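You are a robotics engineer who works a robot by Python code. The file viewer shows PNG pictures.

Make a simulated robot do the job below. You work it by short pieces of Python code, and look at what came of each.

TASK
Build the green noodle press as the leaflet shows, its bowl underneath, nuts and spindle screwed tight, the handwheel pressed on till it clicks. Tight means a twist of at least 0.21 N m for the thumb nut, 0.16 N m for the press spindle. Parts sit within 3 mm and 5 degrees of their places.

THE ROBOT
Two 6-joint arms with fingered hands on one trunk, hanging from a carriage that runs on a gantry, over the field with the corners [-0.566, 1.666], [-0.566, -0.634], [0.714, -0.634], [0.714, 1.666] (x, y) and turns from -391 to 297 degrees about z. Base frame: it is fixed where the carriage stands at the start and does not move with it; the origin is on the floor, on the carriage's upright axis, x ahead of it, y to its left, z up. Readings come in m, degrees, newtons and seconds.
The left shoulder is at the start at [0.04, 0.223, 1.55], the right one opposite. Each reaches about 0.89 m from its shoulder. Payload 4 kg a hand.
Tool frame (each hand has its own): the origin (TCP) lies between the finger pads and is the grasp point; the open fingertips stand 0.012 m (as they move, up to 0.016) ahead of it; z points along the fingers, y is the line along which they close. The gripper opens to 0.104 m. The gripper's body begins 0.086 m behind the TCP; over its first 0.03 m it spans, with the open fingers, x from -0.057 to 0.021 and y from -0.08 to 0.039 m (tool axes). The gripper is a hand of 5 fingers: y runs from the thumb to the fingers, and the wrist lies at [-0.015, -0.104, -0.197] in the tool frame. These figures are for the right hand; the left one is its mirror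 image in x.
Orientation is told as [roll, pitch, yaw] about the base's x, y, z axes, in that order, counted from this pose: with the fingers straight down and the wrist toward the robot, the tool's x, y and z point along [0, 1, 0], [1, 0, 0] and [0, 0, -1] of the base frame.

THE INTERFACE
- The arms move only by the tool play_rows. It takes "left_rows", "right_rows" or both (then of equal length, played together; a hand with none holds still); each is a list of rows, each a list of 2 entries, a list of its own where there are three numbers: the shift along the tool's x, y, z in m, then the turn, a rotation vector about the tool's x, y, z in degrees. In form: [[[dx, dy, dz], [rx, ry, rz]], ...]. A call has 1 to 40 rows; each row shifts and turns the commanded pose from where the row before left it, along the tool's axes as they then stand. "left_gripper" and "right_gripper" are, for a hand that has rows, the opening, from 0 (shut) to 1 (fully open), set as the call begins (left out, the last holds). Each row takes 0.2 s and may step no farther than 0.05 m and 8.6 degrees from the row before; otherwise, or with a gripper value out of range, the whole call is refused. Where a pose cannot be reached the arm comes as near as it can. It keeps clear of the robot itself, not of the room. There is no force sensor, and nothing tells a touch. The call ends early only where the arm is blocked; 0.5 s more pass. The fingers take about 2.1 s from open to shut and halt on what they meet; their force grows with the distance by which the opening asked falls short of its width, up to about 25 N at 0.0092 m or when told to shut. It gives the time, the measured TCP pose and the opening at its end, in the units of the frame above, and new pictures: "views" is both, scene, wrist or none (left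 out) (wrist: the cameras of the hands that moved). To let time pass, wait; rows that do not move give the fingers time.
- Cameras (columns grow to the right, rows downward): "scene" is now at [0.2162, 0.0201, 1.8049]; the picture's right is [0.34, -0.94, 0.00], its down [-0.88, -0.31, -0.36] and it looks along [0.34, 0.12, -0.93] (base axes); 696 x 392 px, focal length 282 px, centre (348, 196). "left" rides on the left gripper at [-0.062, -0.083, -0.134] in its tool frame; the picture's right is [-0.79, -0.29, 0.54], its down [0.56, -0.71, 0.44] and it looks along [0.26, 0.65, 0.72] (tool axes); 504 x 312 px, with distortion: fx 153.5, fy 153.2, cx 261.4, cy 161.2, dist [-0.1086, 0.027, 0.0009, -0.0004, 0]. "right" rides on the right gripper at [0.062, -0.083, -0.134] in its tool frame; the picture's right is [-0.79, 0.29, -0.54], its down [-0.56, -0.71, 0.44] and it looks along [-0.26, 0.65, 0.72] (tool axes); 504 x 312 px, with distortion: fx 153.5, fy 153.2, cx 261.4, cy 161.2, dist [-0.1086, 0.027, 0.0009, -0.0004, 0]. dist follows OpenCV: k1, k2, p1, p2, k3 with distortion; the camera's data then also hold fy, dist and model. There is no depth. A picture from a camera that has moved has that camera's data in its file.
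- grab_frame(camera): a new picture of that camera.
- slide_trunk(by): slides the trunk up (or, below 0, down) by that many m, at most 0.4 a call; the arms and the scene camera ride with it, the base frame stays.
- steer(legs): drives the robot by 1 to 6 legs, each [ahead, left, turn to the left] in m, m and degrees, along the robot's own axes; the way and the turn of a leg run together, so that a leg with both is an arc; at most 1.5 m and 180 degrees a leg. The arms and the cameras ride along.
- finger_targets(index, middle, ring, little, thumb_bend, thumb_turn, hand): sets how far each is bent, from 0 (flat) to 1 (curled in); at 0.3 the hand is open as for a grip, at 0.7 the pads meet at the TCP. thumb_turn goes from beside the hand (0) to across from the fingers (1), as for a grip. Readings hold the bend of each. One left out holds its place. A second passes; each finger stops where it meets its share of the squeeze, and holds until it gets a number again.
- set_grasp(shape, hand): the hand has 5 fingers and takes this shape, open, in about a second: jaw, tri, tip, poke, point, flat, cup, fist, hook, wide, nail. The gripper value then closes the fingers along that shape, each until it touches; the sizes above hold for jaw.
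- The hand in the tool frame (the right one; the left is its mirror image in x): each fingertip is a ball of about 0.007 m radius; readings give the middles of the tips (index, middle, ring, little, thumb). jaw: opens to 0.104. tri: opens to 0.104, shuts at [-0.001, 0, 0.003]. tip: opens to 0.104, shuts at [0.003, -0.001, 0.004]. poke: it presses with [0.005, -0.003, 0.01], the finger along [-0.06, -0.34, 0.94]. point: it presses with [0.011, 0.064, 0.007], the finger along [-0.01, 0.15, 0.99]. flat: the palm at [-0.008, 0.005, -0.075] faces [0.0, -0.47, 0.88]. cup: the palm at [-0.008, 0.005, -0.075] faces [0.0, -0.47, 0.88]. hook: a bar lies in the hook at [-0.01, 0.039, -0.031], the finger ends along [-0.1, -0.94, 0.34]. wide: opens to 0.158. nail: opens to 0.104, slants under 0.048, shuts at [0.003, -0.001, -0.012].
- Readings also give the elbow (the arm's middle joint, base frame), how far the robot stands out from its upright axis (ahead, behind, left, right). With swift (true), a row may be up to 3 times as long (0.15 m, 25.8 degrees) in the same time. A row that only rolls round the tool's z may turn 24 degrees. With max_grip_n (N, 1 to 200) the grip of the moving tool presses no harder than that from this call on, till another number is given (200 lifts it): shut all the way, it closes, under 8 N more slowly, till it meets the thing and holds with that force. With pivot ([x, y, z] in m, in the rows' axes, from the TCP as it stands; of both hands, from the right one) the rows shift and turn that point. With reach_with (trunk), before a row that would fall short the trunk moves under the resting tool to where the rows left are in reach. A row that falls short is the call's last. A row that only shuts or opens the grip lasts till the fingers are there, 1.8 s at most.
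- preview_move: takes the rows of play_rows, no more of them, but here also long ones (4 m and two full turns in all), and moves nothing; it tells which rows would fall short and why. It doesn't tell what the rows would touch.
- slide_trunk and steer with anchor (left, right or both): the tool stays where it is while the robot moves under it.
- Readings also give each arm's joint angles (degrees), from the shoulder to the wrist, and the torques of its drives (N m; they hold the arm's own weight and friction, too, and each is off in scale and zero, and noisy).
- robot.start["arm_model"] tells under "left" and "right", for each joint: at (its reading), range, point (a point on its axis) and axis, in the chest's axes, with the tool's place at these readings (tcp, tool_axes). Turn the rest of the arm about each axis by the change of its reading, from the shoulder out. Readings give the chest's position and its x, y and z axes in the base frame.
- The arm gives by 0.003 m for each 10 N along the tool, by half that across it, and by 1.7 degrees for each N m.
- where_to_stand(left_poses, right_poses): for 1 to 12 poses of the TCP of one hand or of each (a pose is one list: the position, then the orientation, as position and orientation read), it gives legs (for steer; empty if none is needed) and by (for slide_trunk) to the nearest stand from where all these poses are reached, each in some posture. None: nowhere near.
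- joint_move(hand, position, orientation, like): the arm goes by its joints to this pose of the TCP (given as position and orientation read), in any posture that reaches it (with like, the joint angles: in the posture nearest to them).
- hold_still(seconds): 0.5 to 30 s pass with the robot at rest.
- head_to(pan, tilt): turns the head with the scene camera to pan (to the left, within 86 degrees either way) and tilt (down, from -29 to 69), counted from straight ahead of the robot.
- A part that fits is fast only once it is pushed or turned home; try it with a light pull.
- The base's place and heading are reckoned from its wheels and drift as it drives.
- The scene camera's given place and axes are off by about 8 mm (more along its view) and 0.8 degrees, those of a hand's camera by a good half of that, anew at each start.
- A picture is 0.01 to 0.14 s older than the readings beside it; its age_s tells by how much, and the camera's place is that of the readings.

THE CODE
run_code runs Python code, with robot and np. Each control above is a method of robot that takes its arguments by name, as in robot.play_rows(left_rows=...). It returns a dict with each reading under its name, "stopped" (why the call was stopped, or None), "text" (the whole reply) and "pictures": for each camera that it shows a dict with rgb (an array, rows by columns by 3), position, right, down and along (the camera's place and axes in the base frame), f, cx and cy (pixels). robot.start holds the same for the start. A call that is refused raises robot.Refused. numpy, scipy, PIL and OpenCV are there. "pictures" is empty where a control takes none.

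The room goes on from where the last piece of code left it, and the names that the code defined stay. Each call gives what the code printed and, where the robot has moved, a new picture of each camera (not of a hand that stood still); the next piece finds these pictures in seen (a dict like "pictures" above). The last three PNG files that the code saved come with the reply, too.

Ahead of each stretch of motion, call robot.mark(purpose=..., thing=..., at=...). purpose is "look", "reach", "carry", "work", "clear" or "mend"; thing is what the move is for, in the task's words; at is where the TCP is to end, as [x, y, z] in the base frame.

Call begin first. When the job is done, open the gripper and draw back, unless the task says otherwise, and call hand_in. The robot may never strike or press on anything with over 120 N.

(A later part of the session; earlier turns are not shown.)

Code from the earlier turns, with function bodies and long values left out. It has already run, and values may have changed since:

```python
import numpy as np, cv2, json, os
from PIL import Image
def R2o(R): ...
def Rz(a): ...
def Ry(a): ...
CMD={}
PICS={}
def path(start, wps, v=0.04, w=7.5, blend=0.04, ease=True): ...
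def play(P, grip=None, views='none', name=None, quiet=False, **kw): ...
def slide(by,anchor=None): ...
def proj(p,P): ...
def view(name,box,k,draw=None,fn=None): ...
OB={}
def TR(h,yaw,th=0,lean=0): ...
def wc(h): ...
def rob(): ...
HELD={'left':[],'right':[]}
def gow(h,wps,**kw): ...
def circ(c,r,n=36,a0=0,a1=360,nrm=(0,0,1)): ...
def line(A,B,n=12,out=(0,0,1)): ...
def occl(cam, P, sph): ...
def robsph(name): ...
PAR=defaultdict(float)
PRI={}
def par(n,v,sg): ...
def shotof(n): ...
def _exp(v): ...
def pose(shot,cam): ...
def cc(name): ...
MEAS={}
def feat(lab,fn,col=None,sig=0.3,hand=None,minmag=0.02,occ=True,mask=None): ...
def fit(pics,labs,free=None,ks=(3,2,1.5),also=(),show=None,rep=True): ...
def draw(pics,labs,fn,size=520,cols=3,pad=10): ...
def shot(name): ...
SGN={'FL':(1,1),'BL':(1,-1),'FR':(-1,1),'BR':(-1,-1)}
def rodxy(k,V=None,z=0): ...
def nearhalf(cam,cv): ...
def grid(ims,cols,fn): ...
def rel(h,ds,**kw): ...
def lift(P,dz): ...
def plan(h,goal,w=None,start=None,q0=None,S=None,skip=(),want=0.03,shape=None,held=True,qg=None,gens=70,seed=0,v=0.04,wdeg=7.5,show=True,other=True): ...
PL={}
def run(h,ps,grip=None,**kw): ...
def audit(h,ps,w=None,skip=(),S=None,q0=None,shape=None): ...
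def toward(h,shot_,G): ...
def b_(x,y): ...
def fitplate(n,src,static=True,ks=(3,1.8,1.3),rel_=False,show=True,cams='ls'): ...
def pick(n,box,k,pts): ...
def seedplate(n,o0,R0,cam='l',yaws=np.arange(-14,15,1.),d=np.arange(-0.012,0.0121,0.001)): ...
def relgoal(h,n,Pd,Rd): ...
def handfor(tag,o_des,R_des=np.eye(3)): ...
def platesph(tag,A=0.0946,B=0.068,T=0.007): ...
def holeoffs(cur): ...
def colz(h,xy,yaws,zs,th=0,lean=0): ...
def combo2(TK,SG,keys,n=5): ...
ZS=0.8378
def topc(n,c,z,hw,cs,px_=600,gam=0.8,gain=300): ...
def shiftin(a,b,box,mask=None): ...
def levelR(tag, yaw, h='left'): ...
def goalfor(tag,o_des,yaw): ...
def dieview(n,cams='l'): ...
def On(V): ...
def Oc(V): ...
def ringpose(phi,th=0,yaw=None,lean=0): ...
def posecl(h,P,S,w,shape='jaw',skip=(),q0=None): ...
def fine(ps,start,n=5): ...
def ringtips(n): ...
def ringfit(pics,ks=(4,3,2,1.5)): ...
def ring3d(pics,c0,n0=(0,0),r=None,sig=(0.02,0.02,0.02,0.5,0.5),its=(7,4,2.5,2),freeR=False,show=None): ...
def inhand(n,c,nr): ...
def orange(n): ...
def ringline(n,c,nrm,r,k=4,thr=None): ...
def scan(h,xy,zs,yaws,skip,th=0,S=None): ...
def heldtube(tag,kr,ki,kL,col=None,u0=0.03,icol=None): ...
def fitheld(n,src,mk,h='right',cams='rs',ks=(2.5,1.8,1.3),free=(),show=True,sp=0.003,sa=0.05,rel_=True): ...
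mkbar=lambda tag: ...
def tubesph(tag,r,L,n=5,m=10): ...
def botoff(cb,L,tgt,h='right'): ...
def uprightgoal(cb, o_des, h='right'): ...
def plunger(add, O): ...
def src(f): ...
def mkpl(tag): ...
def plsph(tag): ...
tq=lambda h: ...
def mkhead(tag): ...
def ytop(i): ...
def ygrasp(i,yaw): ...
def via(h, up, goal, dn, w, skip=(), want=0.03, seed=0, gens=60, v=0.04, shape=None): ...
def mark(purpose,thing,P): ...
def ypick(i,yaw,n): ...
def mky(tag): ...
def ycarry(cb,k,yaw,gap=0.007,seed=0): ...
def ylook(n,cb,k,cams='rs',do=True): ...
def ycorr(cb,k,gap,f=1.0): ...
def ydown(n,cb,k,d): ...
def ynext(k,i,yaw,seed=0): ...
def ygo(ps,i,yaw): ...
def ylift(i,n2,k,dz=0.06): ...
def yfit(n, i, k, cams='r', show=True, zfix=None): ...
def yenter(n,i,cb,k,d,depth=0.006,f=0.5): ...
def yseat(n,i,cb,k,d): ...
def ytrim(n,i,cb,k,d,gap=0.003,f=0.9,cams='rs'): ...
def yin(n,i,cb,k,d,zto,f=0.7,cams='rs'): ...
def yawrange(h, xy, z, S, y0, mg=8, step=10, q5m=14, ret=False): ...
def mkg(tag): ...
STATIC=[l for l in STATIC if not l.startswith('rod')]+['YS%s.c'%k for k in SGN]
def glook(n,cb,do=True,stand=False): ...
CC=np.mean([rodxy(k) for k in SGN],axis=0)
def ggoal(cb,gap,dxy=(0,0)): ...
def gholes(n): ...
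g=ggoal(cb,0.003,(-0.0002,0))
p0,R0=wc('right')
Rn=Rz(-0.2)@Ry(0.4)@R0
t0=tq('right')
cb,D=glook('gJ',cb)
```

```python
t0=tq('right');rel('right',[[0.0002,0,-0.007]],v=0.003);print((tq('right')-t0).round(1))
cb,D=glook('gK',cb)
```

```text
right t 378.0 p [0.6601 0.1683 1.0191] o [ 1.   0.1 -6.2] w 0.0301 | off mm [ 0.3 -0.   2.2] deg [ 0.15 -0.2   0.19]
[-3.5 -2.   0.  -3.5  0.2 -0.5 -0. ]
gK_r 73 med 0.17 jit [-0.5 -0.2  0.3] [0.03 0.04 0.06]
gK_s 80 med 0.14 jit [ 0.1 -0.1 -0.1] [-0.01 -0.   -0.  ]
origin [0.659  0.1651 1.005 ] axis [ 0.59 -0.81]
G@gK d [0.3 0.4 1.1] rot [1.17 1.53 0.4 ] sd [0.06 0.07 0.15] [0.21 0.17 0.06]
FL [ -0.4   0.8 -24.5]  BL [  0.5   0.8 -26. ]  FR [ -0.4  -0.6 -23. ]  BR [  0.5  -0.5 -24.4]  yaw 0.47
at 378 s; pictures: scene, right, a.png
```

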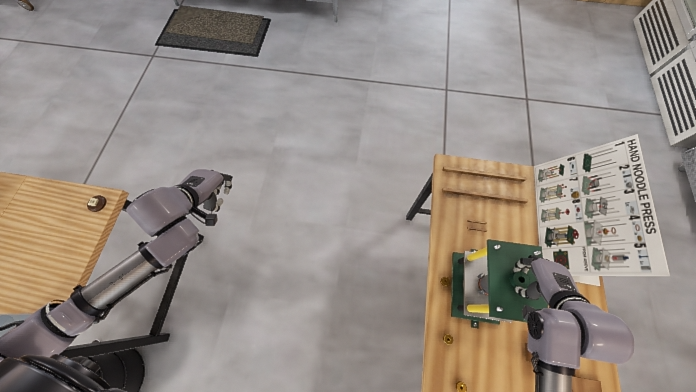

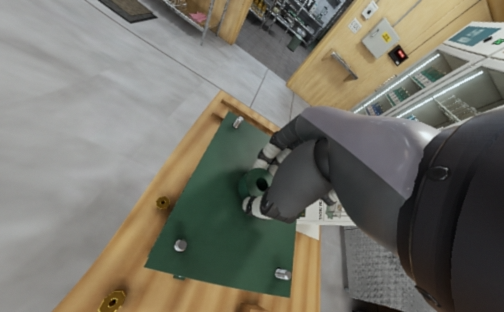

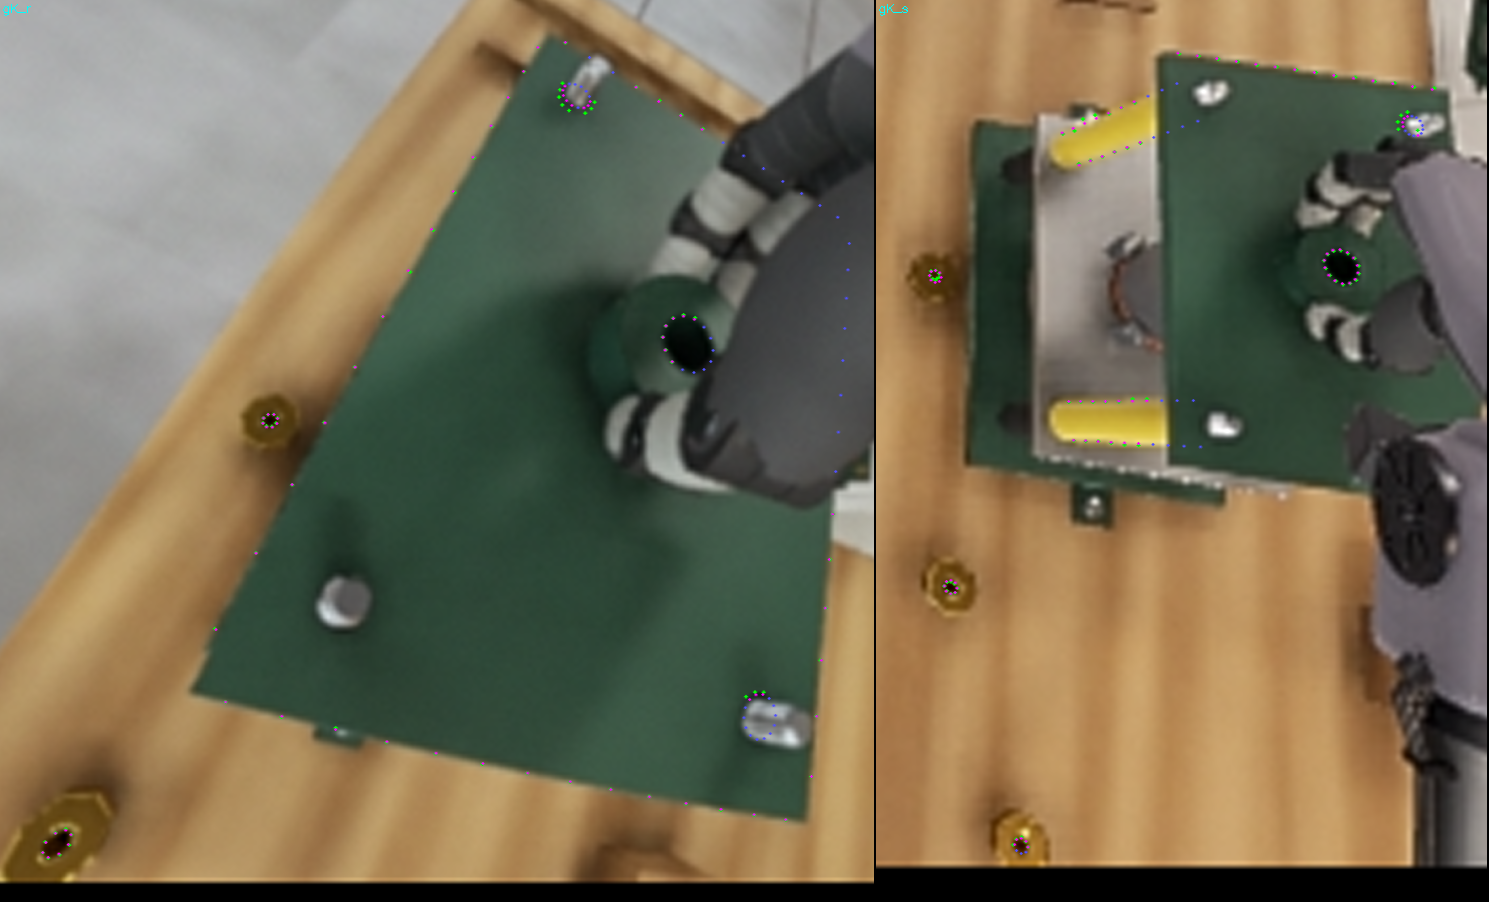

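```python
best=[]
for n,pc_ in PICS.items():
    try: cam=cc(n)
    except Exception as e: continue
    for i in (1,2,3,4):
        P=np.array([PAR['N%dx'%i],PAR['N%dy'%i],0.752]);v=P-cam['position'];dist=np.linalg.norm(v)
        if v@cam['along']<0.45*dist: continue
        uv=proj(cam,P[None])[0];H,W=cam['rgb'].shape[:2]
        if not(12<uv[0]<W-12 and 12<uv[1]<H-12): continue
        if occl(cam,P[None],robsph(n))[0]: continue
        sc=np.linalg.norm(proj(cam,(P+np.cross(v/dist,[0,0,1.])/np.linalg.norm(np.cross(v/dist,[0,0,1.]))*0.01)[None])[0]-uv)
        best.append((sc,np.degrees(np.arcsin(-v[2]/dist)),n,i))
best.sort(key=lambda b:-b[0]*np.cos(np.radians(b[1]))**0.7)
sel=[];seen_=set()
for b in best:
    key=(b[2][:2],b[3],int(b[1]/8))
    if key in seen_: continue
    seen_.add(key);sel.append(b)
    if len(sel)==12: break
ims=[]
for sc,el,n,i in sel:
    P=np.array([PAR['N%dx'%i],PAR['N%dy'%i],0.752]);uv=proj(cc(n),P[None])[0];r_=sc*2.6
    t=view(n,(uv[0]-r_,uv[1]-r_,uv[0]+r_,uv[1]+r_),400/(2*r_)).copy();cv2.putText(t,'%s N%d el%d %.1f'%(n,i,el,sc),(2,14),0,0.5,(0,255,255),1);ims.append(t)
grid(ims,4,'a.png')
```

```text
at 378 s; pictures: a.png
```

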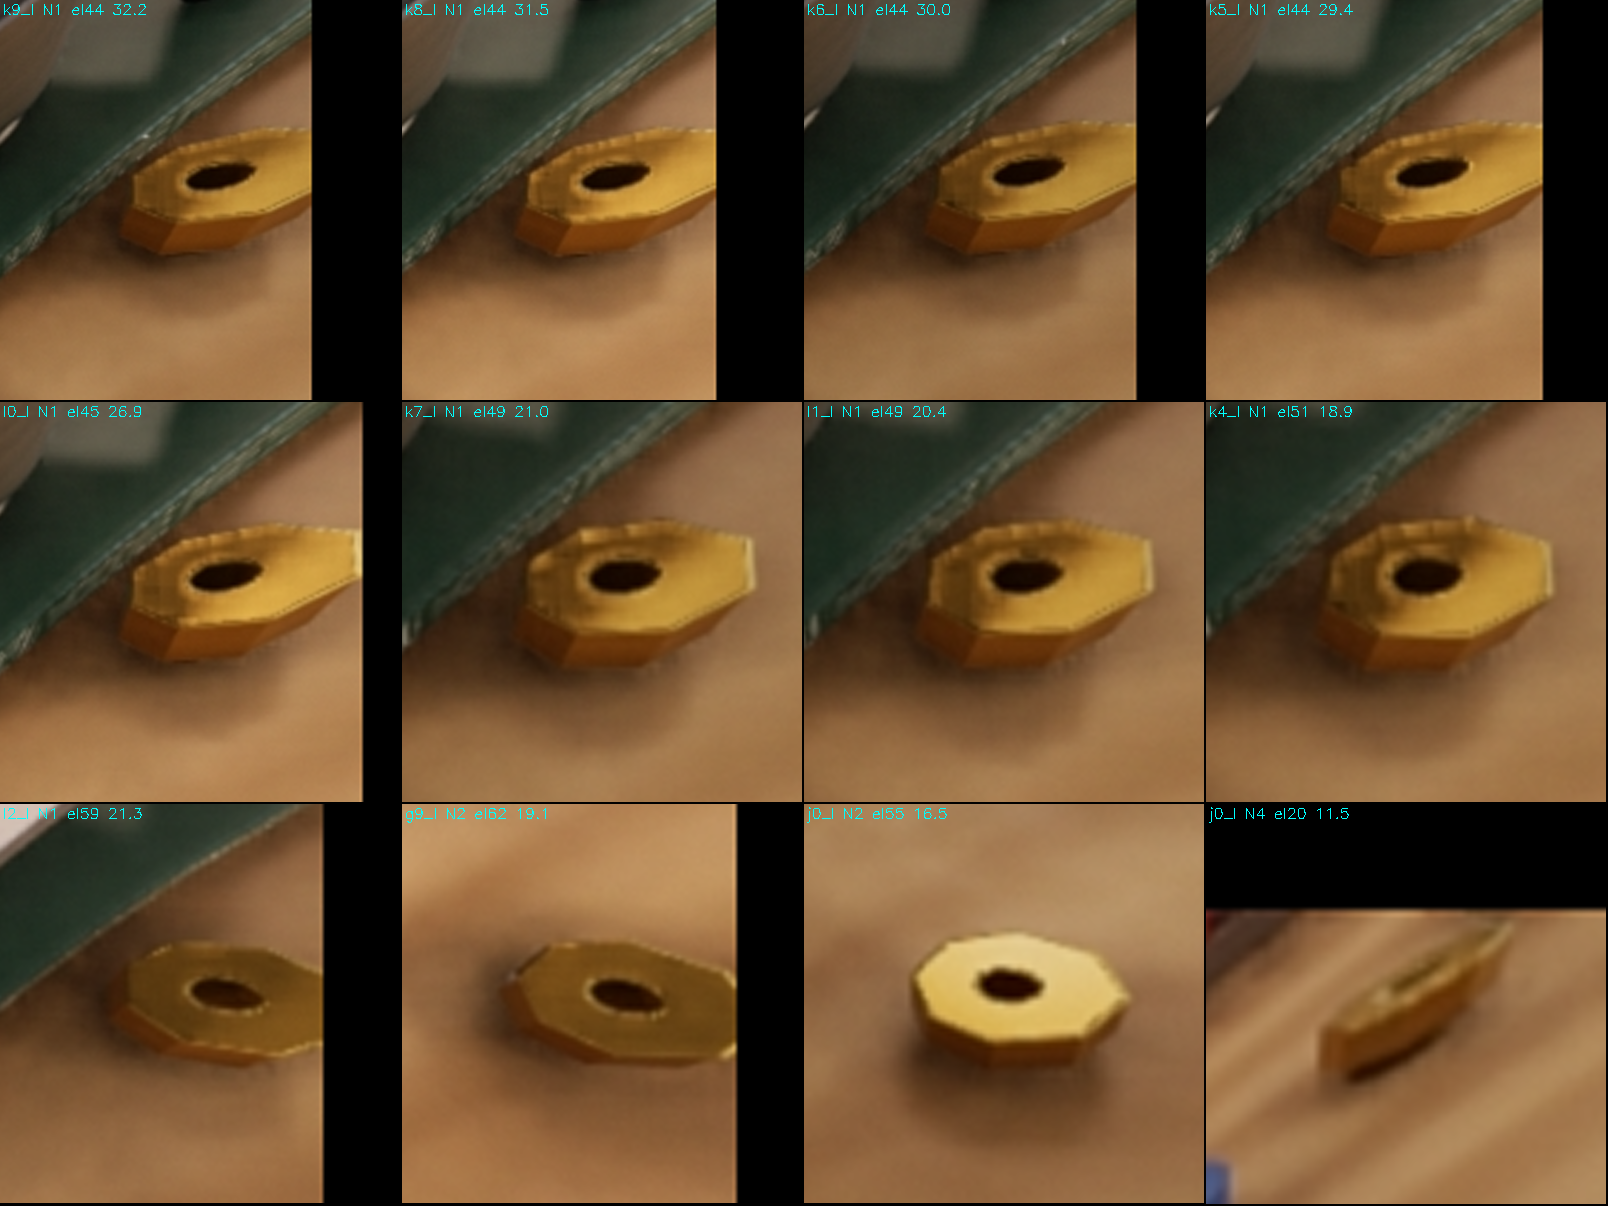

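```python
def octa(o,R,a,z=0,n=3,e=0.6):
    L=[]
    for j in range(8):
        t=np.pi/4*j;u=R@np.array([np.cos(t),np.sin(t),0]);v=R@np.array([-np.sin(t),np.cos(t),0]);c=o+R[:,2]*z+u*a;hs=a*np.tan(np.pi/8)*e
        L.append(line(c-v*hs,c+v*hs,n,u))
    return tuple(np.vstack(x) for x in zip(*L))
def octwire(o,R,a,t):
    rr=a/np.cos(np.pi/8);V_=[o+R@np.array([rr*np.cos(np.pi/8+np.pi/4*j),rr*np.sin(np.pi/8+np.pi/4*j),0]) for j in range(9)]
    return [(np.array(V_),(255,0,255),'l'),(np.array(V_)-R[:,2]*t,(0,255,0),'l')]
par('Na',0.0138,0.002);par('Nt',0.008,0.003)
def ntop(i,V=None): V=V or PAR;return np.array([V['N%dx'%i],V['N%dy'%i],V['Nz']])
for i in (1,2,3,4):
    par('N%da'%i,0,0.5)
    feat('N%d.t'%i,lambda V,c,i=i:octa(ntop(i,V),Rz(np.degrees(V['N%da'%i])),V['Na']),col=None,minmag=0.012)
    feat('N%d.b'%i,lambda V,c,i=i:octa(ntop(i,V),Rz(np.degrees(V['N%da'%i])),V['Na'],-V['Nt']),col=None,minmag=0.008,mask=nearhalf)
def octangle(n,o,a):
    # angle of the flats from the outline's edge strength
    cam=cc(n);sc=[]
    for an in np.arange(-22.5,22.5,1.5):
        s_=0
        for a_ in (a-0.0005,a,a+0.0005):
            cv=octa(o,Rz(an),a_,n=5,e=0.9);uv=proj(cam,cv[0]);u2=proj(cam,cv[0]+cv[2]*0.0008);u1=proj(cam,cv[0]-cv[2]*0.0008)
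            im=cam['rgb'].astype(np.float32);f=lambda u:cv2.remap(im,u[None,:,0].astype(np.float32),u[None,:,1].astype(np.float32),cv2.INTER_LINEAR)[0]
            s_=max(s_,np.sqrt(np.linalg.norm(f(u2)-f(u1),axis=1)).mean())
        sc.append(s_)
    return np.arange(-22.5,22.5,1.5)[np.argmax(sc)]
VN={1:['k7_l','l1_l','k4_l'],2:['j0_l','y2g_r','gK_r','gI_r'],3:[],4:[]}
for i in (3,4):
    c_=sorted([b for b in best if b[3]==i and b[1]>40],key=lambda b:-b[0])[:4];VN[i]=[b[2] for b in c_];print(i,c_)
for i in VN: an=[octangle(n,ntop(i),PAR['Na']) for n in VN[i]];print(i,an);PAR['N%da'%i]=np.radians(np.median(an));PRI['N%da'%i]=(PAR['N%da'%i],0.5)
keep_=dict(PAR)
pics=sorted(set(sum(VN.values(),[])));LN=['N%d.%s'%(i,s_) for i in VN for s_ in 'tbh']
fit(pics,LN,free=lambda k:k in('Na','Nt','Nh','Nz') or (k[0]=='N' and k[1] in '1234' and ':' not in k),ks=(2.5,2,1.5),rep=False)
print({k:round(PAR[k],4) for k in PAR if k[0]=='N' and ':' not in k})
ims=[]
for i in VN:
  for n in VN[i][:3]:
    P=ntop(i)-[0,0,0.004];cam=cc(n);uv=proj(cam,P[None])[0];r_=np.abs(proj(cam,circ(P,0.024,12)[0])-uv).max()
    ims.append(view(n,(uv[0]-r_,uv[1]-r_,uv[0]+r_,uv[1]+r_),400/(2*r_),draw=octwire(ntop(i),Rz(np.degrees(PAR['N%da'%i])),PAR['Na'],PAR['Nt'])))
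grid(ims,4,'a.png')
```

```text
3 [(np.float64(14.6838982473903), np.float64(52.51194566784221), 'i8_l', 3), (np.float64(14.13375588133306), np.float64(56.14584621266395), 'i5_l', 3), (np.float64(13.059842786866886), np.float64(56.264157527044254), 'i6_l', 3), (np.float64(12.584622091304396), np.float64(43.452615738202134), 'd3_l', 3)]
4 [(np.float64(5.890609378271825), np.float64(63.89072090043914), 'y4c_r', 4), (np.float64(5.452502159541126), np.float64(76.82054162989283), 'd2_r', 4), (np.float64(5.444098997318295), np.float64(76.82971561525832), 'd1e_r', 4), (np.float64(5.441016924553176), np.float64(76.82069323208918), 'd3_r', 4)]
1 [np.float64(-12.0), np.float64(-12.0), np.float64(-21.0)]
2 [np.float64(12.0), np.float64(-21.0), np.float64(-19.5), np.float64(-16.5)]
3 [np.float64(-3.0), np.float64(4.5), np.float64(-4.5), np.float64(-7.5)]
4 [np.float64(9.0), np.float64(18.0), np.float64(18.0), np.float64(16.5)]
{'Nz': np.float64(0.7594), 'Nh': np.float64(0.0041), 'N1x': np.float64(0.6593), 'N1y': np.float64(0.2657), 'N2x': np.float64(0.4868), 'N2y': np.float64(0.2513), 'N3x': np.float64(0.3643), 'N3y': np.float64(0.2105), 'N4x': np.float64(0.1815), 'N4y': np.float64(-0.0077), 'Na': np.float64(0.0134), 'Nt': np.float64(0.0062), 'N1a': np.float64(-0.1947), 'N2a': np.float64(-0.3129), 'N3a': np.float64(-0.1159), 'N4a': np.float64(0.323)}
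at 378 s; pictures: a.png
```

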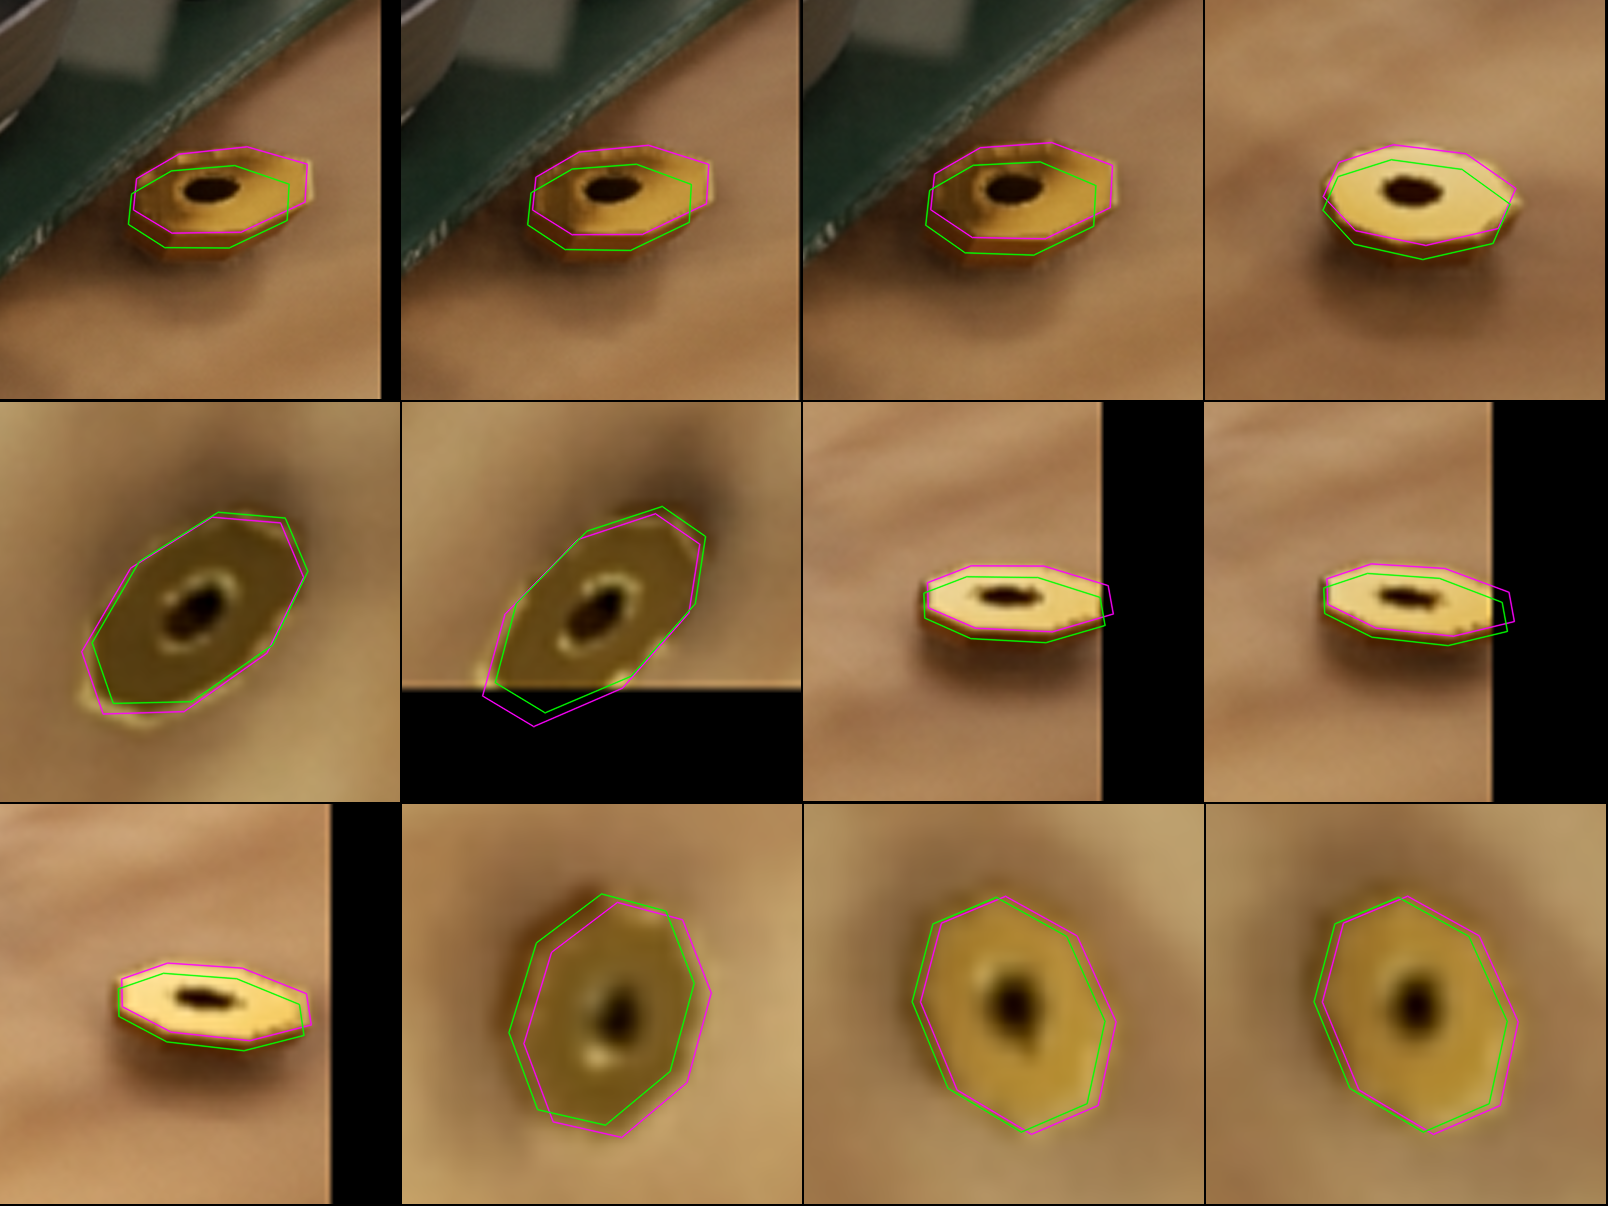

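```python
par('Nt',0.0098,0.001);par('Na',0.0138,0.0005)
ZG=1.0042;ZR=1.0212
HELD['right']=[]
OB['gtop']=('b',np.array([CC[0],CC[1],ZG-0.006]),[0.0946,0.068,0.006]);OB['boss']=('c',CC[0],CC[1],0.019,ZG,ZG+0.018)
for k in SGN: OB['rod'+k]=('c',*rodxy(k)[:2],0.004,0.755,ZR)
for dz in (0,0.04,0.08,0.12):
    S=(rob()+[0,0,0,dz])[None]
    print(S[0,3].round(3),{k:[tuple(int(np.nan_to_num(x[0])) for x in yawrange('right',rodxy(k),z,S,0,mg=5,step=5)) for z in(1.04,1.02)] for k in SGN},[int(x[0]) for x in yawrange('right',CC,1.05,S,0,mg=5,step=5)])
for i in (2,3,4): print(i,{y:v for y,v in scan('right',ntop(i),[0.758,0.82],range(-165,61,15),('N%d'%i,)).items() if v>0})
```

```text
1.48 {'FL': [(-116, 84), (-121, 84)], 'BL': [(-121, 84), (-126, 89)], 'FR': [(-116, 99), (-116, 99)], 'BR': [(-106, 14), (-111, 104)]} [-111, 89]
1.52 {'FL': [(-126, 89), (-126, 94)], 'BL': [(-126, 94), (-126, 104)], 'FR': [(-121, 99), (-126, 99)], 'BR': [(-116, 104), (-121, 104)]} [-121, 89]
1.56 {'FL': [(-126, 99), (-126, 104)], 'BL': [(-126, 104), (-126, 99)], 'FR': [(-126, 104), (-126, 104)], 'BR': [(-126, 104), (-126, 104)]} [-126, 94]
1.6 {'FL': [(-126, 104), (-126, 104)], 'BL': [(-126, 89), (-126, 79)], 'FR': [(-126, 104), (-126, 104)], 'BR': [(-126, 104), (-126, 104)]} [-126, 104]
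2 {-165: 7, -150: 15, -135: 13, -120: 12, -105: 12, -90: 13, -75: 15, -60: 17, -45: 14, -30: 5, -15: 6, 0: 13, 15: 21, 30: 30, 45: 37, 60: 41}
3 {-165: 13, -150: 21, -135: 21, -120: 21, -105: 21, -90: 23, -75: 21, -60: 17, -45: 7, 0: 3, 15: 10, 30: 17, 45: 20, 60: 24}
4 {-165: 16, -150: 22, -135: 19, -120: 16, -105: 13, -90: 4}
at 378 s; pictures: none, as the robot has not moved
```

```python
def ngrasp(i,yaw,th=0):
    R=TR('right',yaw,th);c=ntop(i)-[0,0,0.0049];return c-R@np.array([-0.001,0.0005,0.0037]),R
for yw in (-63,12,27,42,57,72): print(yw,posecl('right',ngrasp(2,yw),rob(),0.044,'tri',skip=('N2','table')))
gN=lift(ngrasp(2,42),0.026)
ps=via('right',0.028,gN,0.02,0.046,want=0.03,v=0.045)
for p,R in ps: print(p.round(3),R2o(R).round(0))
```

```text
-63 (array([-26.,  -3.,  71., -61., -35.,  99.]), 0.0, 20, [(0.0324, 'base', 'd0'), (0.0428, 'splate', 'f0')])
12 (array([-28.,  12.,  87.,  43., -28., -48.]), 0.0, 35, [(0.0195, 'base', 'd1'), (0.0302, 'splate', 'palm')])
27 (array([-26.,  16.,  86.,  56., -37., -67.]), 0.0, 39, [(0.0218, 'splate', 'palm'), (0.0273, 'base', 'd1')])
42 (array([-23.,  18.,  84.,  62., -47., -81.]), 0.0, 41, [(0.0162, 'splate', 'palm'), (0.0298, 'base', 'f3')])
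57 (array([-19.,  19.,  81.,  63., -57., -94.]), 0.0, 42, [(0.0171, 'splate', 'palm'), (0.0267, 'base', 'f3')])
72 (array([ -14.,   18.,   77.,   60.,  -68., -105.]), 0.0, 41, [(0.021, 'splate', 'palm'), (0.0218, 'gtop', 'wr')])
right plan rows 14 len 0.54 (direct 0.31) minclear 0.015 lack 0.001 margin 21 q5 -48 q [-28.  21.  96.  58. -49. -72.]
right rows 54 err 0.0000 margin 21 jump 4 q5 -48 [-26.  19.  91.  59. -48. -76.] [(0.0045, 'boss', 't4'), (0.0047, 'gtop', 't1'), (0.0181, 'splate', 'palm')]
[0.66  0.168 1.027] [ 1.  0. -6.]
[0.66  0.168 1.045] [ 1.  0. -6.]
[0.656 0.149 1.054] [-1.  1. -6.]
[0.641 0.111 1.059] [-4.  4. -6.]
[0.618 0.078 1.048] [-5.  8. -6.]
[0.591 0.053 1.028] [-4. 13. -5.]
[0.562 0.038 1.001] [-2. 16. -2.]
[0.533 0.034 0.971] [-0. 18.  1.]
[0.508 0.042 0.939] [ 2. 18.  7.]
[0.488 0.061 0.908] [ 3. 17. 12.]
[0.474 0.089 0.879] [ 5. 15. 18.]
[0.467 0.122 0.855] [ 5. 12. 24.]
[0.466 0.158 0.834] [ 4.  9. 30.]
[0.471 0.197 0.818] [ 3.  5. 35.]
[0.481 0.236 0.807] [ 1.  1. 40.]
[0.486 0.252 0.804] [ 0.  0. 42.]
[0.486 0.252 0.791] [ 0.  0. 42.]
[0.486 0.252 0.784] [ 0.  0. 42.]
at 378 s; pictures: none, as the robot has not moved
```

```python
p0,R0=wc('right')
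wps=[(p0+[0,0,0.04],R0),(np.array([0.50,0.19,1.055]),TR('right',20)),(np.array([0.455,0.225,0.90]),TR('right',38)),lift(gN,0.03),gN]
ps=path(wc('right'),wps,v=0.042,w=7.5,blend=0.05);audit('right',fine(ps,wc('right'),3),w=0.046,skip=('boss',));audit('right',fine(ps,wc('right'),3)[6:],w=0.046)
for p,R in ps: print(p.round(3),R2o(R).round(0))
```

```text
right rows 39 err 0.0264 margin 0 jump 36 q5 -11 [-26.  19.  91.  59. -48. -76.] [(0.0083, 'gtop', 't1'), (0.0157, 'rodFR', 'd1'), (0.0181, 'splate', 'palm')]
right rows 33 err 0.0264 margin 0 jump 36 q5 -11 [-26.  19.  91.  59. -48. -76.] [(0.0157, 'rodFR', 'd1'), (0.0181, 'splate', 'palm'), (0.0187, 'gtop', 't1')]
[0.66  0.168 1.038] [ 1.  0. -6.]
[0.637 0.171 1.057] [ 1.  0. -3.]
[0.596 0.177 1.056] [1. 0. 4.]
[0.555 0.182 1.056] [ 0.  0. 11.]
[0.518 0.189 1.049] [ 0.  0. 18.]
[0.494 0.196 1.027] [ 0.  0. 23.]
[0.481 0.205 0.99 ] [ 0.  0. 28.]
[0.47  0.214 0.951] [ 0.  0. 32.]
[0.462 0.223 0.912] [ 0.  0. 37.]
[0.465 0.233 0.874] [ 0.  0. 39.]
[0.478 0.245 0.836] [ 0.  0. 41.]
[0.486 0.252 0.797] [ 0.  0. 42.]
[0.486 0.252 0.784] [ 0.  0. 42.]
at 378 s; pictures: none, as the robot has not moved
```

```python
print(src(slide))
for dz in (0.06,0.08,0.10):
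    S_=rob()+[0,0,0,dz];print(S_)
    for i in (2,3,4): print(i,{y:v for y,v in scan('right',ntop(i),[0.758,0.82],range(-165,91,15),('N%d'%i,),S=S_).items() if v>0})
S_=rob()+[0,0,0,0.08]
for yw in (27,42,72):
    ps=plan('right',lift(ngrasp(2,yw),0.045),w=0.046,start=lift(wc('right'),0.08),S=S_,want=0.022,v=0.045)
```

```text
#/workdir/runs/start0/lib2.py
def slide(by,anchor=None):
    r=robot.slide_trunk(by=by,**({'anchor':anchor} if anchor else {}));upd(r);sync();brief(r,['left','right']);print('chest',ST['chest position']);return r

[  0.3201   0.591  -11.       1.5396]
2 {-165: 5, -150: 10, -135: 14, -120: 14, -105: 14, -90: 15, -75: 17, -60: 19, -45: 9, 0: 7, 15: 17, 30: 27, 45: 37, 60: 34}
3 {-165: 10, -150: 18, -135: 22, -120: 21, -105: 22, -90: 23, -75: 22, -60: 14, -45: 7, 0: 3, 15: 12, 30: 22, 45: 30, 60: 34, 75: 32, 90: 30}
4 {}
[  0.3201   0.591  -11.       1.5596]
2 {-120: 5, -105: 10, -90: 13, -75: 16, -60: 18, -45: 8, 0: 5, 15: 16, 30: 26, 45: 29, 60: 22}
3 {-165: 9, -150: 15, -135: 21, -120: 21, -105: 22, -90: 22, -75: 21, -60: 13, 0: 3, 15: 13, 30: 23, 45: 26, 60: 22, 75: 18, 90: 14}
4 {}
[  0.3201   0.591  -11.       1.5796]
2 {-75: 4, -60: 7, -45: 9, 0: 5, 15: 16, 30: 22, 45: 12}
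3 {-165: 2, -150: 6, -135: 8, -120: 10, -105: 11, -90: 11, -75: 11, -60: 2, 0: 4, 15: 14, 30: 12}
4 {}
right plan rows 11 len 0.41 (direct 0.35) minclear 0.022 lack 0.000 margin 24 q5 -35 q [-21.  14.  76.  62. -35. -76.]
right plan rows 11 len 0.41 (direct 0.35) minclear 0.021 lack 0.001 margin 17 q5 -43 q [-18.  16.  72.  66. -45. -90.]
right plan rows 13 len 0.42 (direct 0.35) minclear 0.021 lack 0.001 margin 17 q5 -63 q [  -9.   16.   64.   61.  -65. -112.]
at 378 s; pictures: none, as the robot has not moved
```

```python
mark('clear','green top plate',lift(wc('right'),0.07))
play({'right':[CMD['right']]},0.047/0.104)
slide(0.07);shot('gL')
par('vx',CC[0],0.002);par('vy',CC[1],0.002);par('va',0,0.02);par('vz',ZG,0.003);par('vp',0,0.0005);par('vq',0,0.0005);par('ZR',ZR,0.002);par('rt',0.0035,0.001)
def gT_(V): return np.array([V['vx'],V['vy'],V['vz']]),_exp(np.array([V['vp'],V['vq'],V['va']]))
LG=[]
for nm,(su,sv) in dict(L=(1,0),R=(-1,0),F=(0,1),B=(0,-1)).items():
    def f(V,c,su=su,sv=sv):
        o,R=gT_(V);a,b=V['gA'],V['gB'];e=0.9
        return line(o+R@np.array([su*a-sv*a*e,sv*b-su*b*e,0]),o+R@np.array([su*a+sv*a*e,sv*b+su*b*e,0]),14,R@np.array([su,sv,0.]))
    feat('gtop.'+nm,f,mask=lambda cam,cv:((cam['position']-cv[0])*cv[2]).sum(1)<0);LG.append('gtop.'+nm)
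feat('gtop+boss.H',lambda V,c:circ(gT_(V)[0]+gT_(V)[1][:,2]*(V['gZ']-V['gz']),V['gH'],14),col=(1,1,1));LG.append('gtop+boss.H')
par('vp',0,0.02);par('vq',0,0.02)
STATIC=[l for l in STATIC if l!='splate.H']
fit(['gL_r','gL_s'],STATIC+LG,free=lambda k:k.startswith('j:gL:') or k in('vx','vy','va','vz','vp','vq'),ks=(3,2,1.3))
print((gT_(PAR)[0]-CC)*1000,np.degrees([PAR['vp'],PAR['vq'],PAR['va']]))
draw(['gL_r','gL_s'],STATIC+LG,'a.png',size=900)
```

```text
right t 379.5 p [0.6599 0.1681 1.0166] o [ 0.9  0.2 -6.1] w 0.0476 | off mm [ 0.1 -0.2 -0.3] deg [ 0.06 -0.09  0.29]
left t 380.9 p [0.7497 0.9398 1.1099] o [ 2.6  0.  -1.4] w 0.0148 | off mm [0. 0. 0.] deg [0. 0. 0.]
right t 380.9 p [0.6613 0.1682 1.0854] o [ 0.9  0.2 -6.1] w 0.0476 | off mm [0. 0. 0.] deg [0. 0. 0.]
chest [0.3189, 0.5893, 1.5501]
gL_r 69 med 0.20 jit [-1.2 -0.2  0.2] [ 0.02  0.02 -0.01]
gL_s 77 med 0.12 jit [ 0.1 -0.1 -0.1] [-0.01  0.   -0.  ]
[   0.1976   -0.2892 1005.4178] [0.7707 0.6855 0.2144]
at 381 s; pictures: scene, right, left, a.png
```

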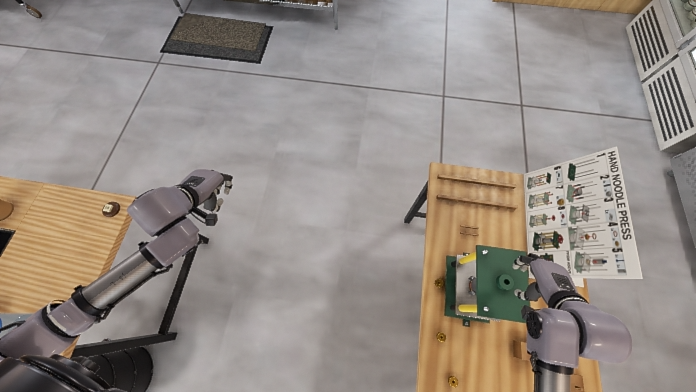

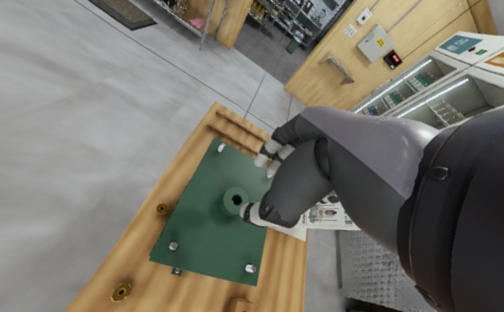

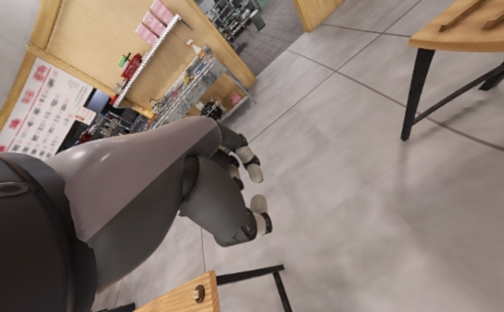

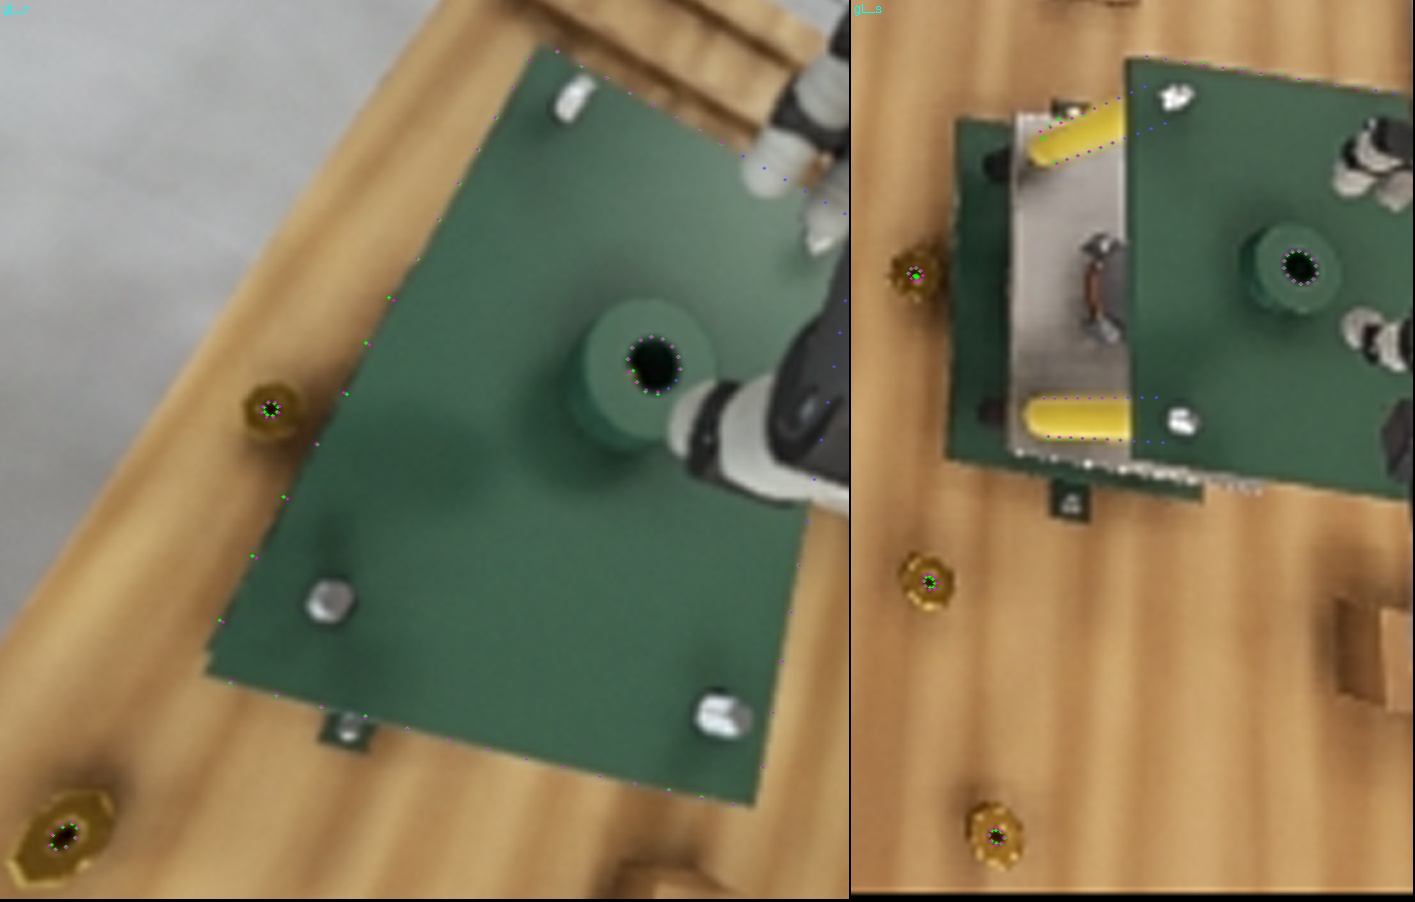

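```python
for l in('gtop.F',): MEAS.pop(('gL_r',l),None)
LG2=[l for l in LG if l!='gtop.F']
for n in('gK_r','gK_s'): PICS[n]['obs']=dict(OB)
def tiltfit(pics,labs):
    for k_,v_ in dict(vx=CC[0],vy=CC[1],va=0,vz=ZG,vp=0,vq=0).items(): PAR[k_]=v_
    for n in pics:
        for l in LG: MEAS.pop((n,l),None)
    fit(pics,STATIC+labs,free=lambda k:k.startswith(tuple('j:%s:'%shotof(n) for n in pics)) or k in('vx','vy','va','vz','vp','vq'),ks=(2.5,1.8,1.3),rep=False)
    print(pics,(gT_(PAR)[0]-CC)*1000,np.degrees([PAR['vp'],PAR['vq'],PAR['va']]))
tiltfit(['gL_r','gL_s'],LG2);tiltfit(['gK_r','gK_s'],LG)
ims=[]
for n in('gL_s','gK_s','gL_r','gK_r'):
    for k in('FL','FR','BR','BL'):
        P=rodxy(k,z=ZG+0.008);cam=cc(n);uv=proj(cam,P[None])[0];r_=np.abs(proj(cam,circ(P,0.016,12)[0])-uv).max()
        t=view(n,(uv[0]-r_,uv[1]-r_,uv[0]+r_,uv[1]+r_),300/(2*r_),draw=[(circ(rodxy(k,z=ZG),0.0048,12)[0],(255,0,255)),(circ(rodxy(k,z=ZR),0.0033,10)[0],(255,0,0))]).copy();cv2.putText(t,n+k,(2,14),0,0.5,(0,255,255),1);ims.append(t)
grid(ims,4,'a.png')
```

```text
['gL_r', 'gL_s'] [   0.2121   -0.3341 1005.3047] [0.9017 0.5902 0.4272]
['gK_r', 'gK_s'] [   0.0656    0.0594 1004.6255] [0.8069 0.467  0.3779]
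at 381 s; pictures: a.png
```

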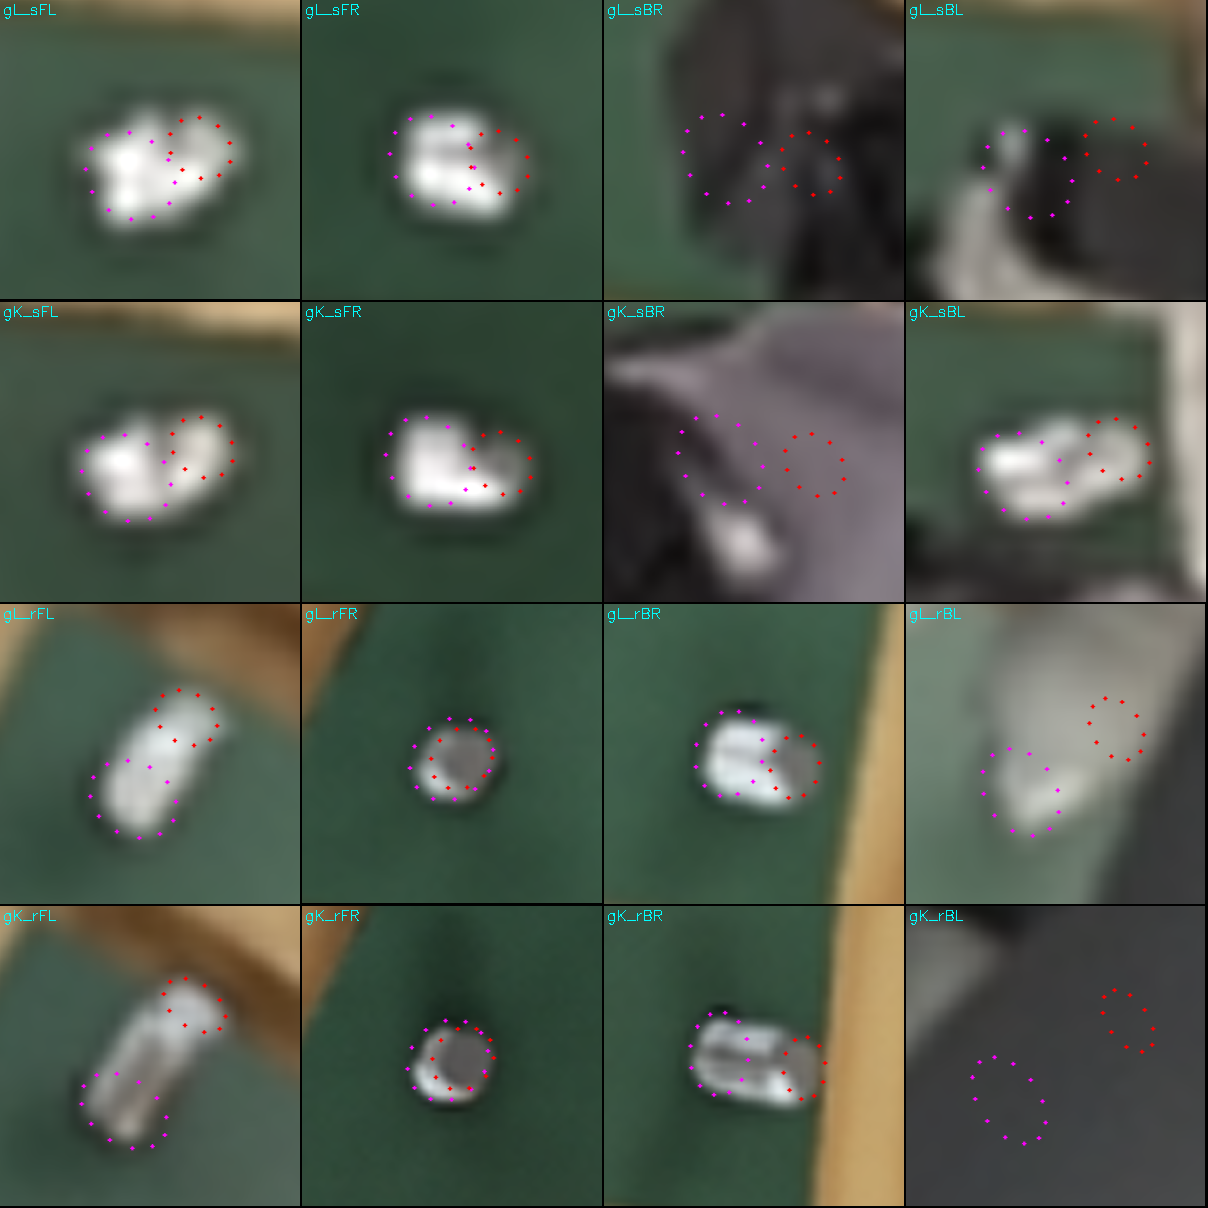

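```python
gN=lift(ngrasp(2,42),0.026)
ps=via('right',0,gN,0.02,0.046,want=0.022,v=0.045)
cam0=cc('gL_r');P0_,R0_=pose('gL','right')
def camat(p,R):
    c=dict(cam0);M=R@R0_.T;c['position']=p+M@(cam0['position']-P0_)
    for k in('right','down','along'): c[k]=M@cam0[k]
    return c
for p,R in ps:
    c=camat(p,R);X=np.array([rodxy(k,z=ZG-0.006)+[-0.019,0.018*SGN[k][1],0] for k in('FR','BR')]);print(p.round(3),R2o(R).round(0),c['position'].round(3),proj(c,X).round(0).tolist(),(((X-c['position'])@c['along'])/np.linalg.norm(X-c['position'],axis=1)).round(2))
```

```text
right plan rows 13 len 0.51 (direct 0.34) minclear 0.021 lack 0.001 margin 26 q5 -43 q [-19.  17.  76.  64. -46. -87.]
right rows 45 err 0.0000 margin 26 jump 4 q5 -43 [-16.  16.  69.  67. -45. -92.] [(0.0181, 'splate', 'palm'), (0.019, 'N2', 't0'), (0.02, 'gtop', 'f0')]
[0.653 0.148 1.08 ] [-1.  1. -6.] [0.575 0.213 1.213] [[135.0, 250.0], [247.0, 280.0]] [0.67 0.78]
[0.634 0.112 1.065] [-3.  3. -6.] [0.561 0.181 1.199] [[108.0, 224.0], [232.0, 264.0]] [0.64 0.83]
[0.611 0.082 1.045] [-3.  6. -4.] [0.543 0.149 1.183] [[79.0, 189.0], [217.0, 240.0]] [0.62 0.89]
[0.583 0.06  1.02 ] [-1.  9. -2.] [0.521 0.12  1.163] [[51.0, 143.0], [205.0, 208.0]] [0.6  0.95]
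[0.553 0.049 0.991] [ 2. 11.  1.] [0.494 0.098 1.139] [[29.0, 85.0], [201.0, 168.0]] [0.59 0.97]
[0.524 0.049 0.959] [ 5. 12.  4.] [0.463 0.088 1.11 ] [[22.0, 15.0], [212.0, 125.0]] [0.58 0.95]
[0.501 0.064 0.925] [ 7. 10.  9.] [0.435 0.093 1.077] [[41.0, -59.0], [241.0, 86.0]] [0.58 0.88]
[0.486 0.089 0.894] [ 7.  9. 14.] [0.413 0.11  1.043] [[84.0, -127.0], [282.0, 58.0]] [0.58 0.76]
[0.477 0.121 0.866] [ 6.  7. 20.] [0.397 0.134 1.013] [[145.0, -193.0], [326.0, 41.0]] [0.57 0.63]
[0.474 0.158 0.843] [ 5.  5. 26.] [0.388 0.162 0.986] [[222.0, -265.0], [373.0, 32.0]] [0.54 0.49]
[0.476 0.196 0.823] [ 3.  3. 33.] [0.383 0.192 0.962] [[325.0, -357.0], [423.0, 28.0]] [0.49 0.35]
[0.482 0.236 0.809] [ 1.  1. 39.] [0.383 0.222 0.943] [[478.0, -485.0], [484.0, 23.0]] [0.41 0.22]
[0.486 0.252 0.804] [ 0.  0. 42.] [0.385 0.234 0.937] [[562.0, -552.0], [516.0, 20.0]] [0.38 0.17]
[0.486 0.252 0.791] [ 0.  0. 42.] [0.385 0.234 0.924] [[1009.0, -1507.0], [595.0, -28.0]] [0.32 0.13]
[0.486 0.252 0.784] [ 0.  0. 42.] [0.385 0.234 0.917] [[1625.0, -2791.0], [668.0, -71.0]] [0.29 0.11]
at 381 s; pictures: none, as the robot has not moved
```

```python
cands=[]
for sd in (1,2,3):
    ps_=plan('right',lift(gN,0.02),w=0.046,want=0.022,v=0.045,seed=sd,gens=90);cands.append((len(ps_)+PL['right']['lack']*500,ps_))
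ps=min(cands,key=lambda c:c[0])[1]+[lift(gN,0.007),gN];audit('right',fine(ps,wc('right'),3),w=0.046)
for p,R in ps:
    c=camat(p,R);X=np.array([rodxy(k,z=ZG-0.006)+[-0.019,0.018*SGN[k][1],0] for k in('FR','BR')]);print(p.round(3),R2o(R).round(0),c['position'].round(3),proj(c,X).round(0).tolist(),(((X-c['position'])@c['along'])/np.linalg.norm(X-c['position'],axis=1)).round(2))
```

```text
right plan rows 11 len 0.41 (direct 0.34) minclear 0.021 lack 0.001 margin 24 q5 -45 q [-19.  17.  76.  64. -46. -87.]
right plan rows 11 len 0.40 (direct 0.34) minclear 0.020 lack 0.002 margin 22 q5 -46 q [-19.  17.  76.  64. -46. -87.]
right plan rows 11 len 0.40 (direct 0.34) minclear 0.022 lack 0.000 margin 23 q5 -45 q [-19.  17.  76.  64. -46. -87.]
right rows 39 err 0.0000 margin 23 jump 4 q5 -45 [-16.  16.  69.  67. -45. -92.] [(0.0181, 'splate', 'palm'), (0.019, 'N2', 't0'), (0.0201, 'gtop', 'd3')]
[0.653 0.185 1.076] [ 1.  0. -3.] [0.569 0.242 1.21 ] [[165.0, 252.0], [267.0, 280.0]] [0.73 0.75]
[0.636 0.219 1.059] [ 0. -0.  4.] [0.545 0.266 1.191] [[198.0, 237.0], [291.0, 265.0]] [0.81 0.73]
[0.619 0.249 1.041] [-1. -1. 11.] [0.52  0.287 1.171] [[228.0, 219.0], [313.0, 250.0]] [0.86 0.69]
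[0.601 0.274 1.021] [-2. -2. 18.] [0.496 0.302 1.149] [[254.0, 200.0], [332.0, 234.0]] [0.88 0.64]
[0.582 0.293 0.996] [-4. -3. 25.] [0.471 0.311 1.12 ] [[279.0, 176.0], [351.0, 216.0]] [0.88 0.57]
[0.562 0.303 0.961] [-5. -3. 31.] [0.447 0.311 1.083] [[303.0, 145.0], [373.0, 194.0]] [0.84 0.5 ]
[0.542 0.303 0.924] [-6. -3. 36.] [0.428 0.303 1.046] [[325.0, 106.0], [395.0, 170.0]] [0.77 0.43]
[0.524 0.294 0.887] [-5. -2. 39.] [0.411 0.288 1.012] [[344.0, 59.0], [416.0, 141.0]] [0.67 0.36]
[0.506 0.279 0.852] [-4. -1. 41.] [0.398 0.268 0.979] [[362.0, -5.0], [440.0, 107.0]] [0.56 0.29]
[0.491 0.26  0.818] [-1. -0. 42.] [0.387 0.245 0.949] [[428.0, -195.0], [480.0, 55.0]] [0.43 0.21]
[0.486 0.252 0.804] [ 0.  0. 42.] [0.385 0.234 0.937] [[562.0, -552.0], [516.0, 20.0]] [0.38 0.17]
[0.486 0.252 0.791] [ 0.  0. 42.] [0.385 0.234 0.924] [[1009.0, -1507.0], [595.0, -28.0]] [0.32 0.13]
[0.486 0.252 0.784] [ 0.  0. 42.] [0.385 0.234 0.917] [[1625.0, -2791.0], [668.0, -71.0]] [0.29 0.11]
at 381 s; pictures: none, as the robot has not moved
```

```python
mark('reach','thumb nut',ngrasp(2,42))
i_=7;part1=ps[:i_]+[((ps[i_-1][0]+2*ps[i_][0])/3,ps[i_][1]),ps[i_]];rest=ps[i_+1:]
r=run('right',part1,0.044/0.104);shot('gM')
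fit(['gM_r','gM_s'],STATIC,free=lambda k:k.startswith('j:gM:'),ks=(2.5,1.8,1.3))
dr=[]
for z in (ZG,ZG-0.012):
    dr.append((np.array([CC+[su*0.0946,sv*0.068,z] for su,sv in((1,1),(-1,1),(-1,-1))]),(255,0,255)))
for k in SGN: dr.append((circ(rodxy(k,z=ZS+0.154),0.0099,12)[0],(255,0,0)));dr.append((circ(rodxy(k,z=ZR),0.0035,8)[0],(0,255,255)))
Image.fromarray(view('gM_r',(200,0,450,180),7,draw=dr)).save('a.png')
Image.fromarray(view('gM_r',(200,0,450,180),7)).save('b.png')
```

```text
right t 383.7 p [0.5228 0.2961 0.8882] o [-5.  -1.9 38.6] w 0.0449 | off mm [-0.8  1.2  0.9] deg [ 0.04 -0.03 -0.41]
gM_r 22 med 0.15 jit [-0.  -0.9 -0. ] [-0.03  0.03  0.05]
gM_s 47 med 0.09 jit [-0.   0.1 -0.2] [0.01 0.   0.01]
at 384 s; pictures: scene, right, a.png, b.png
```

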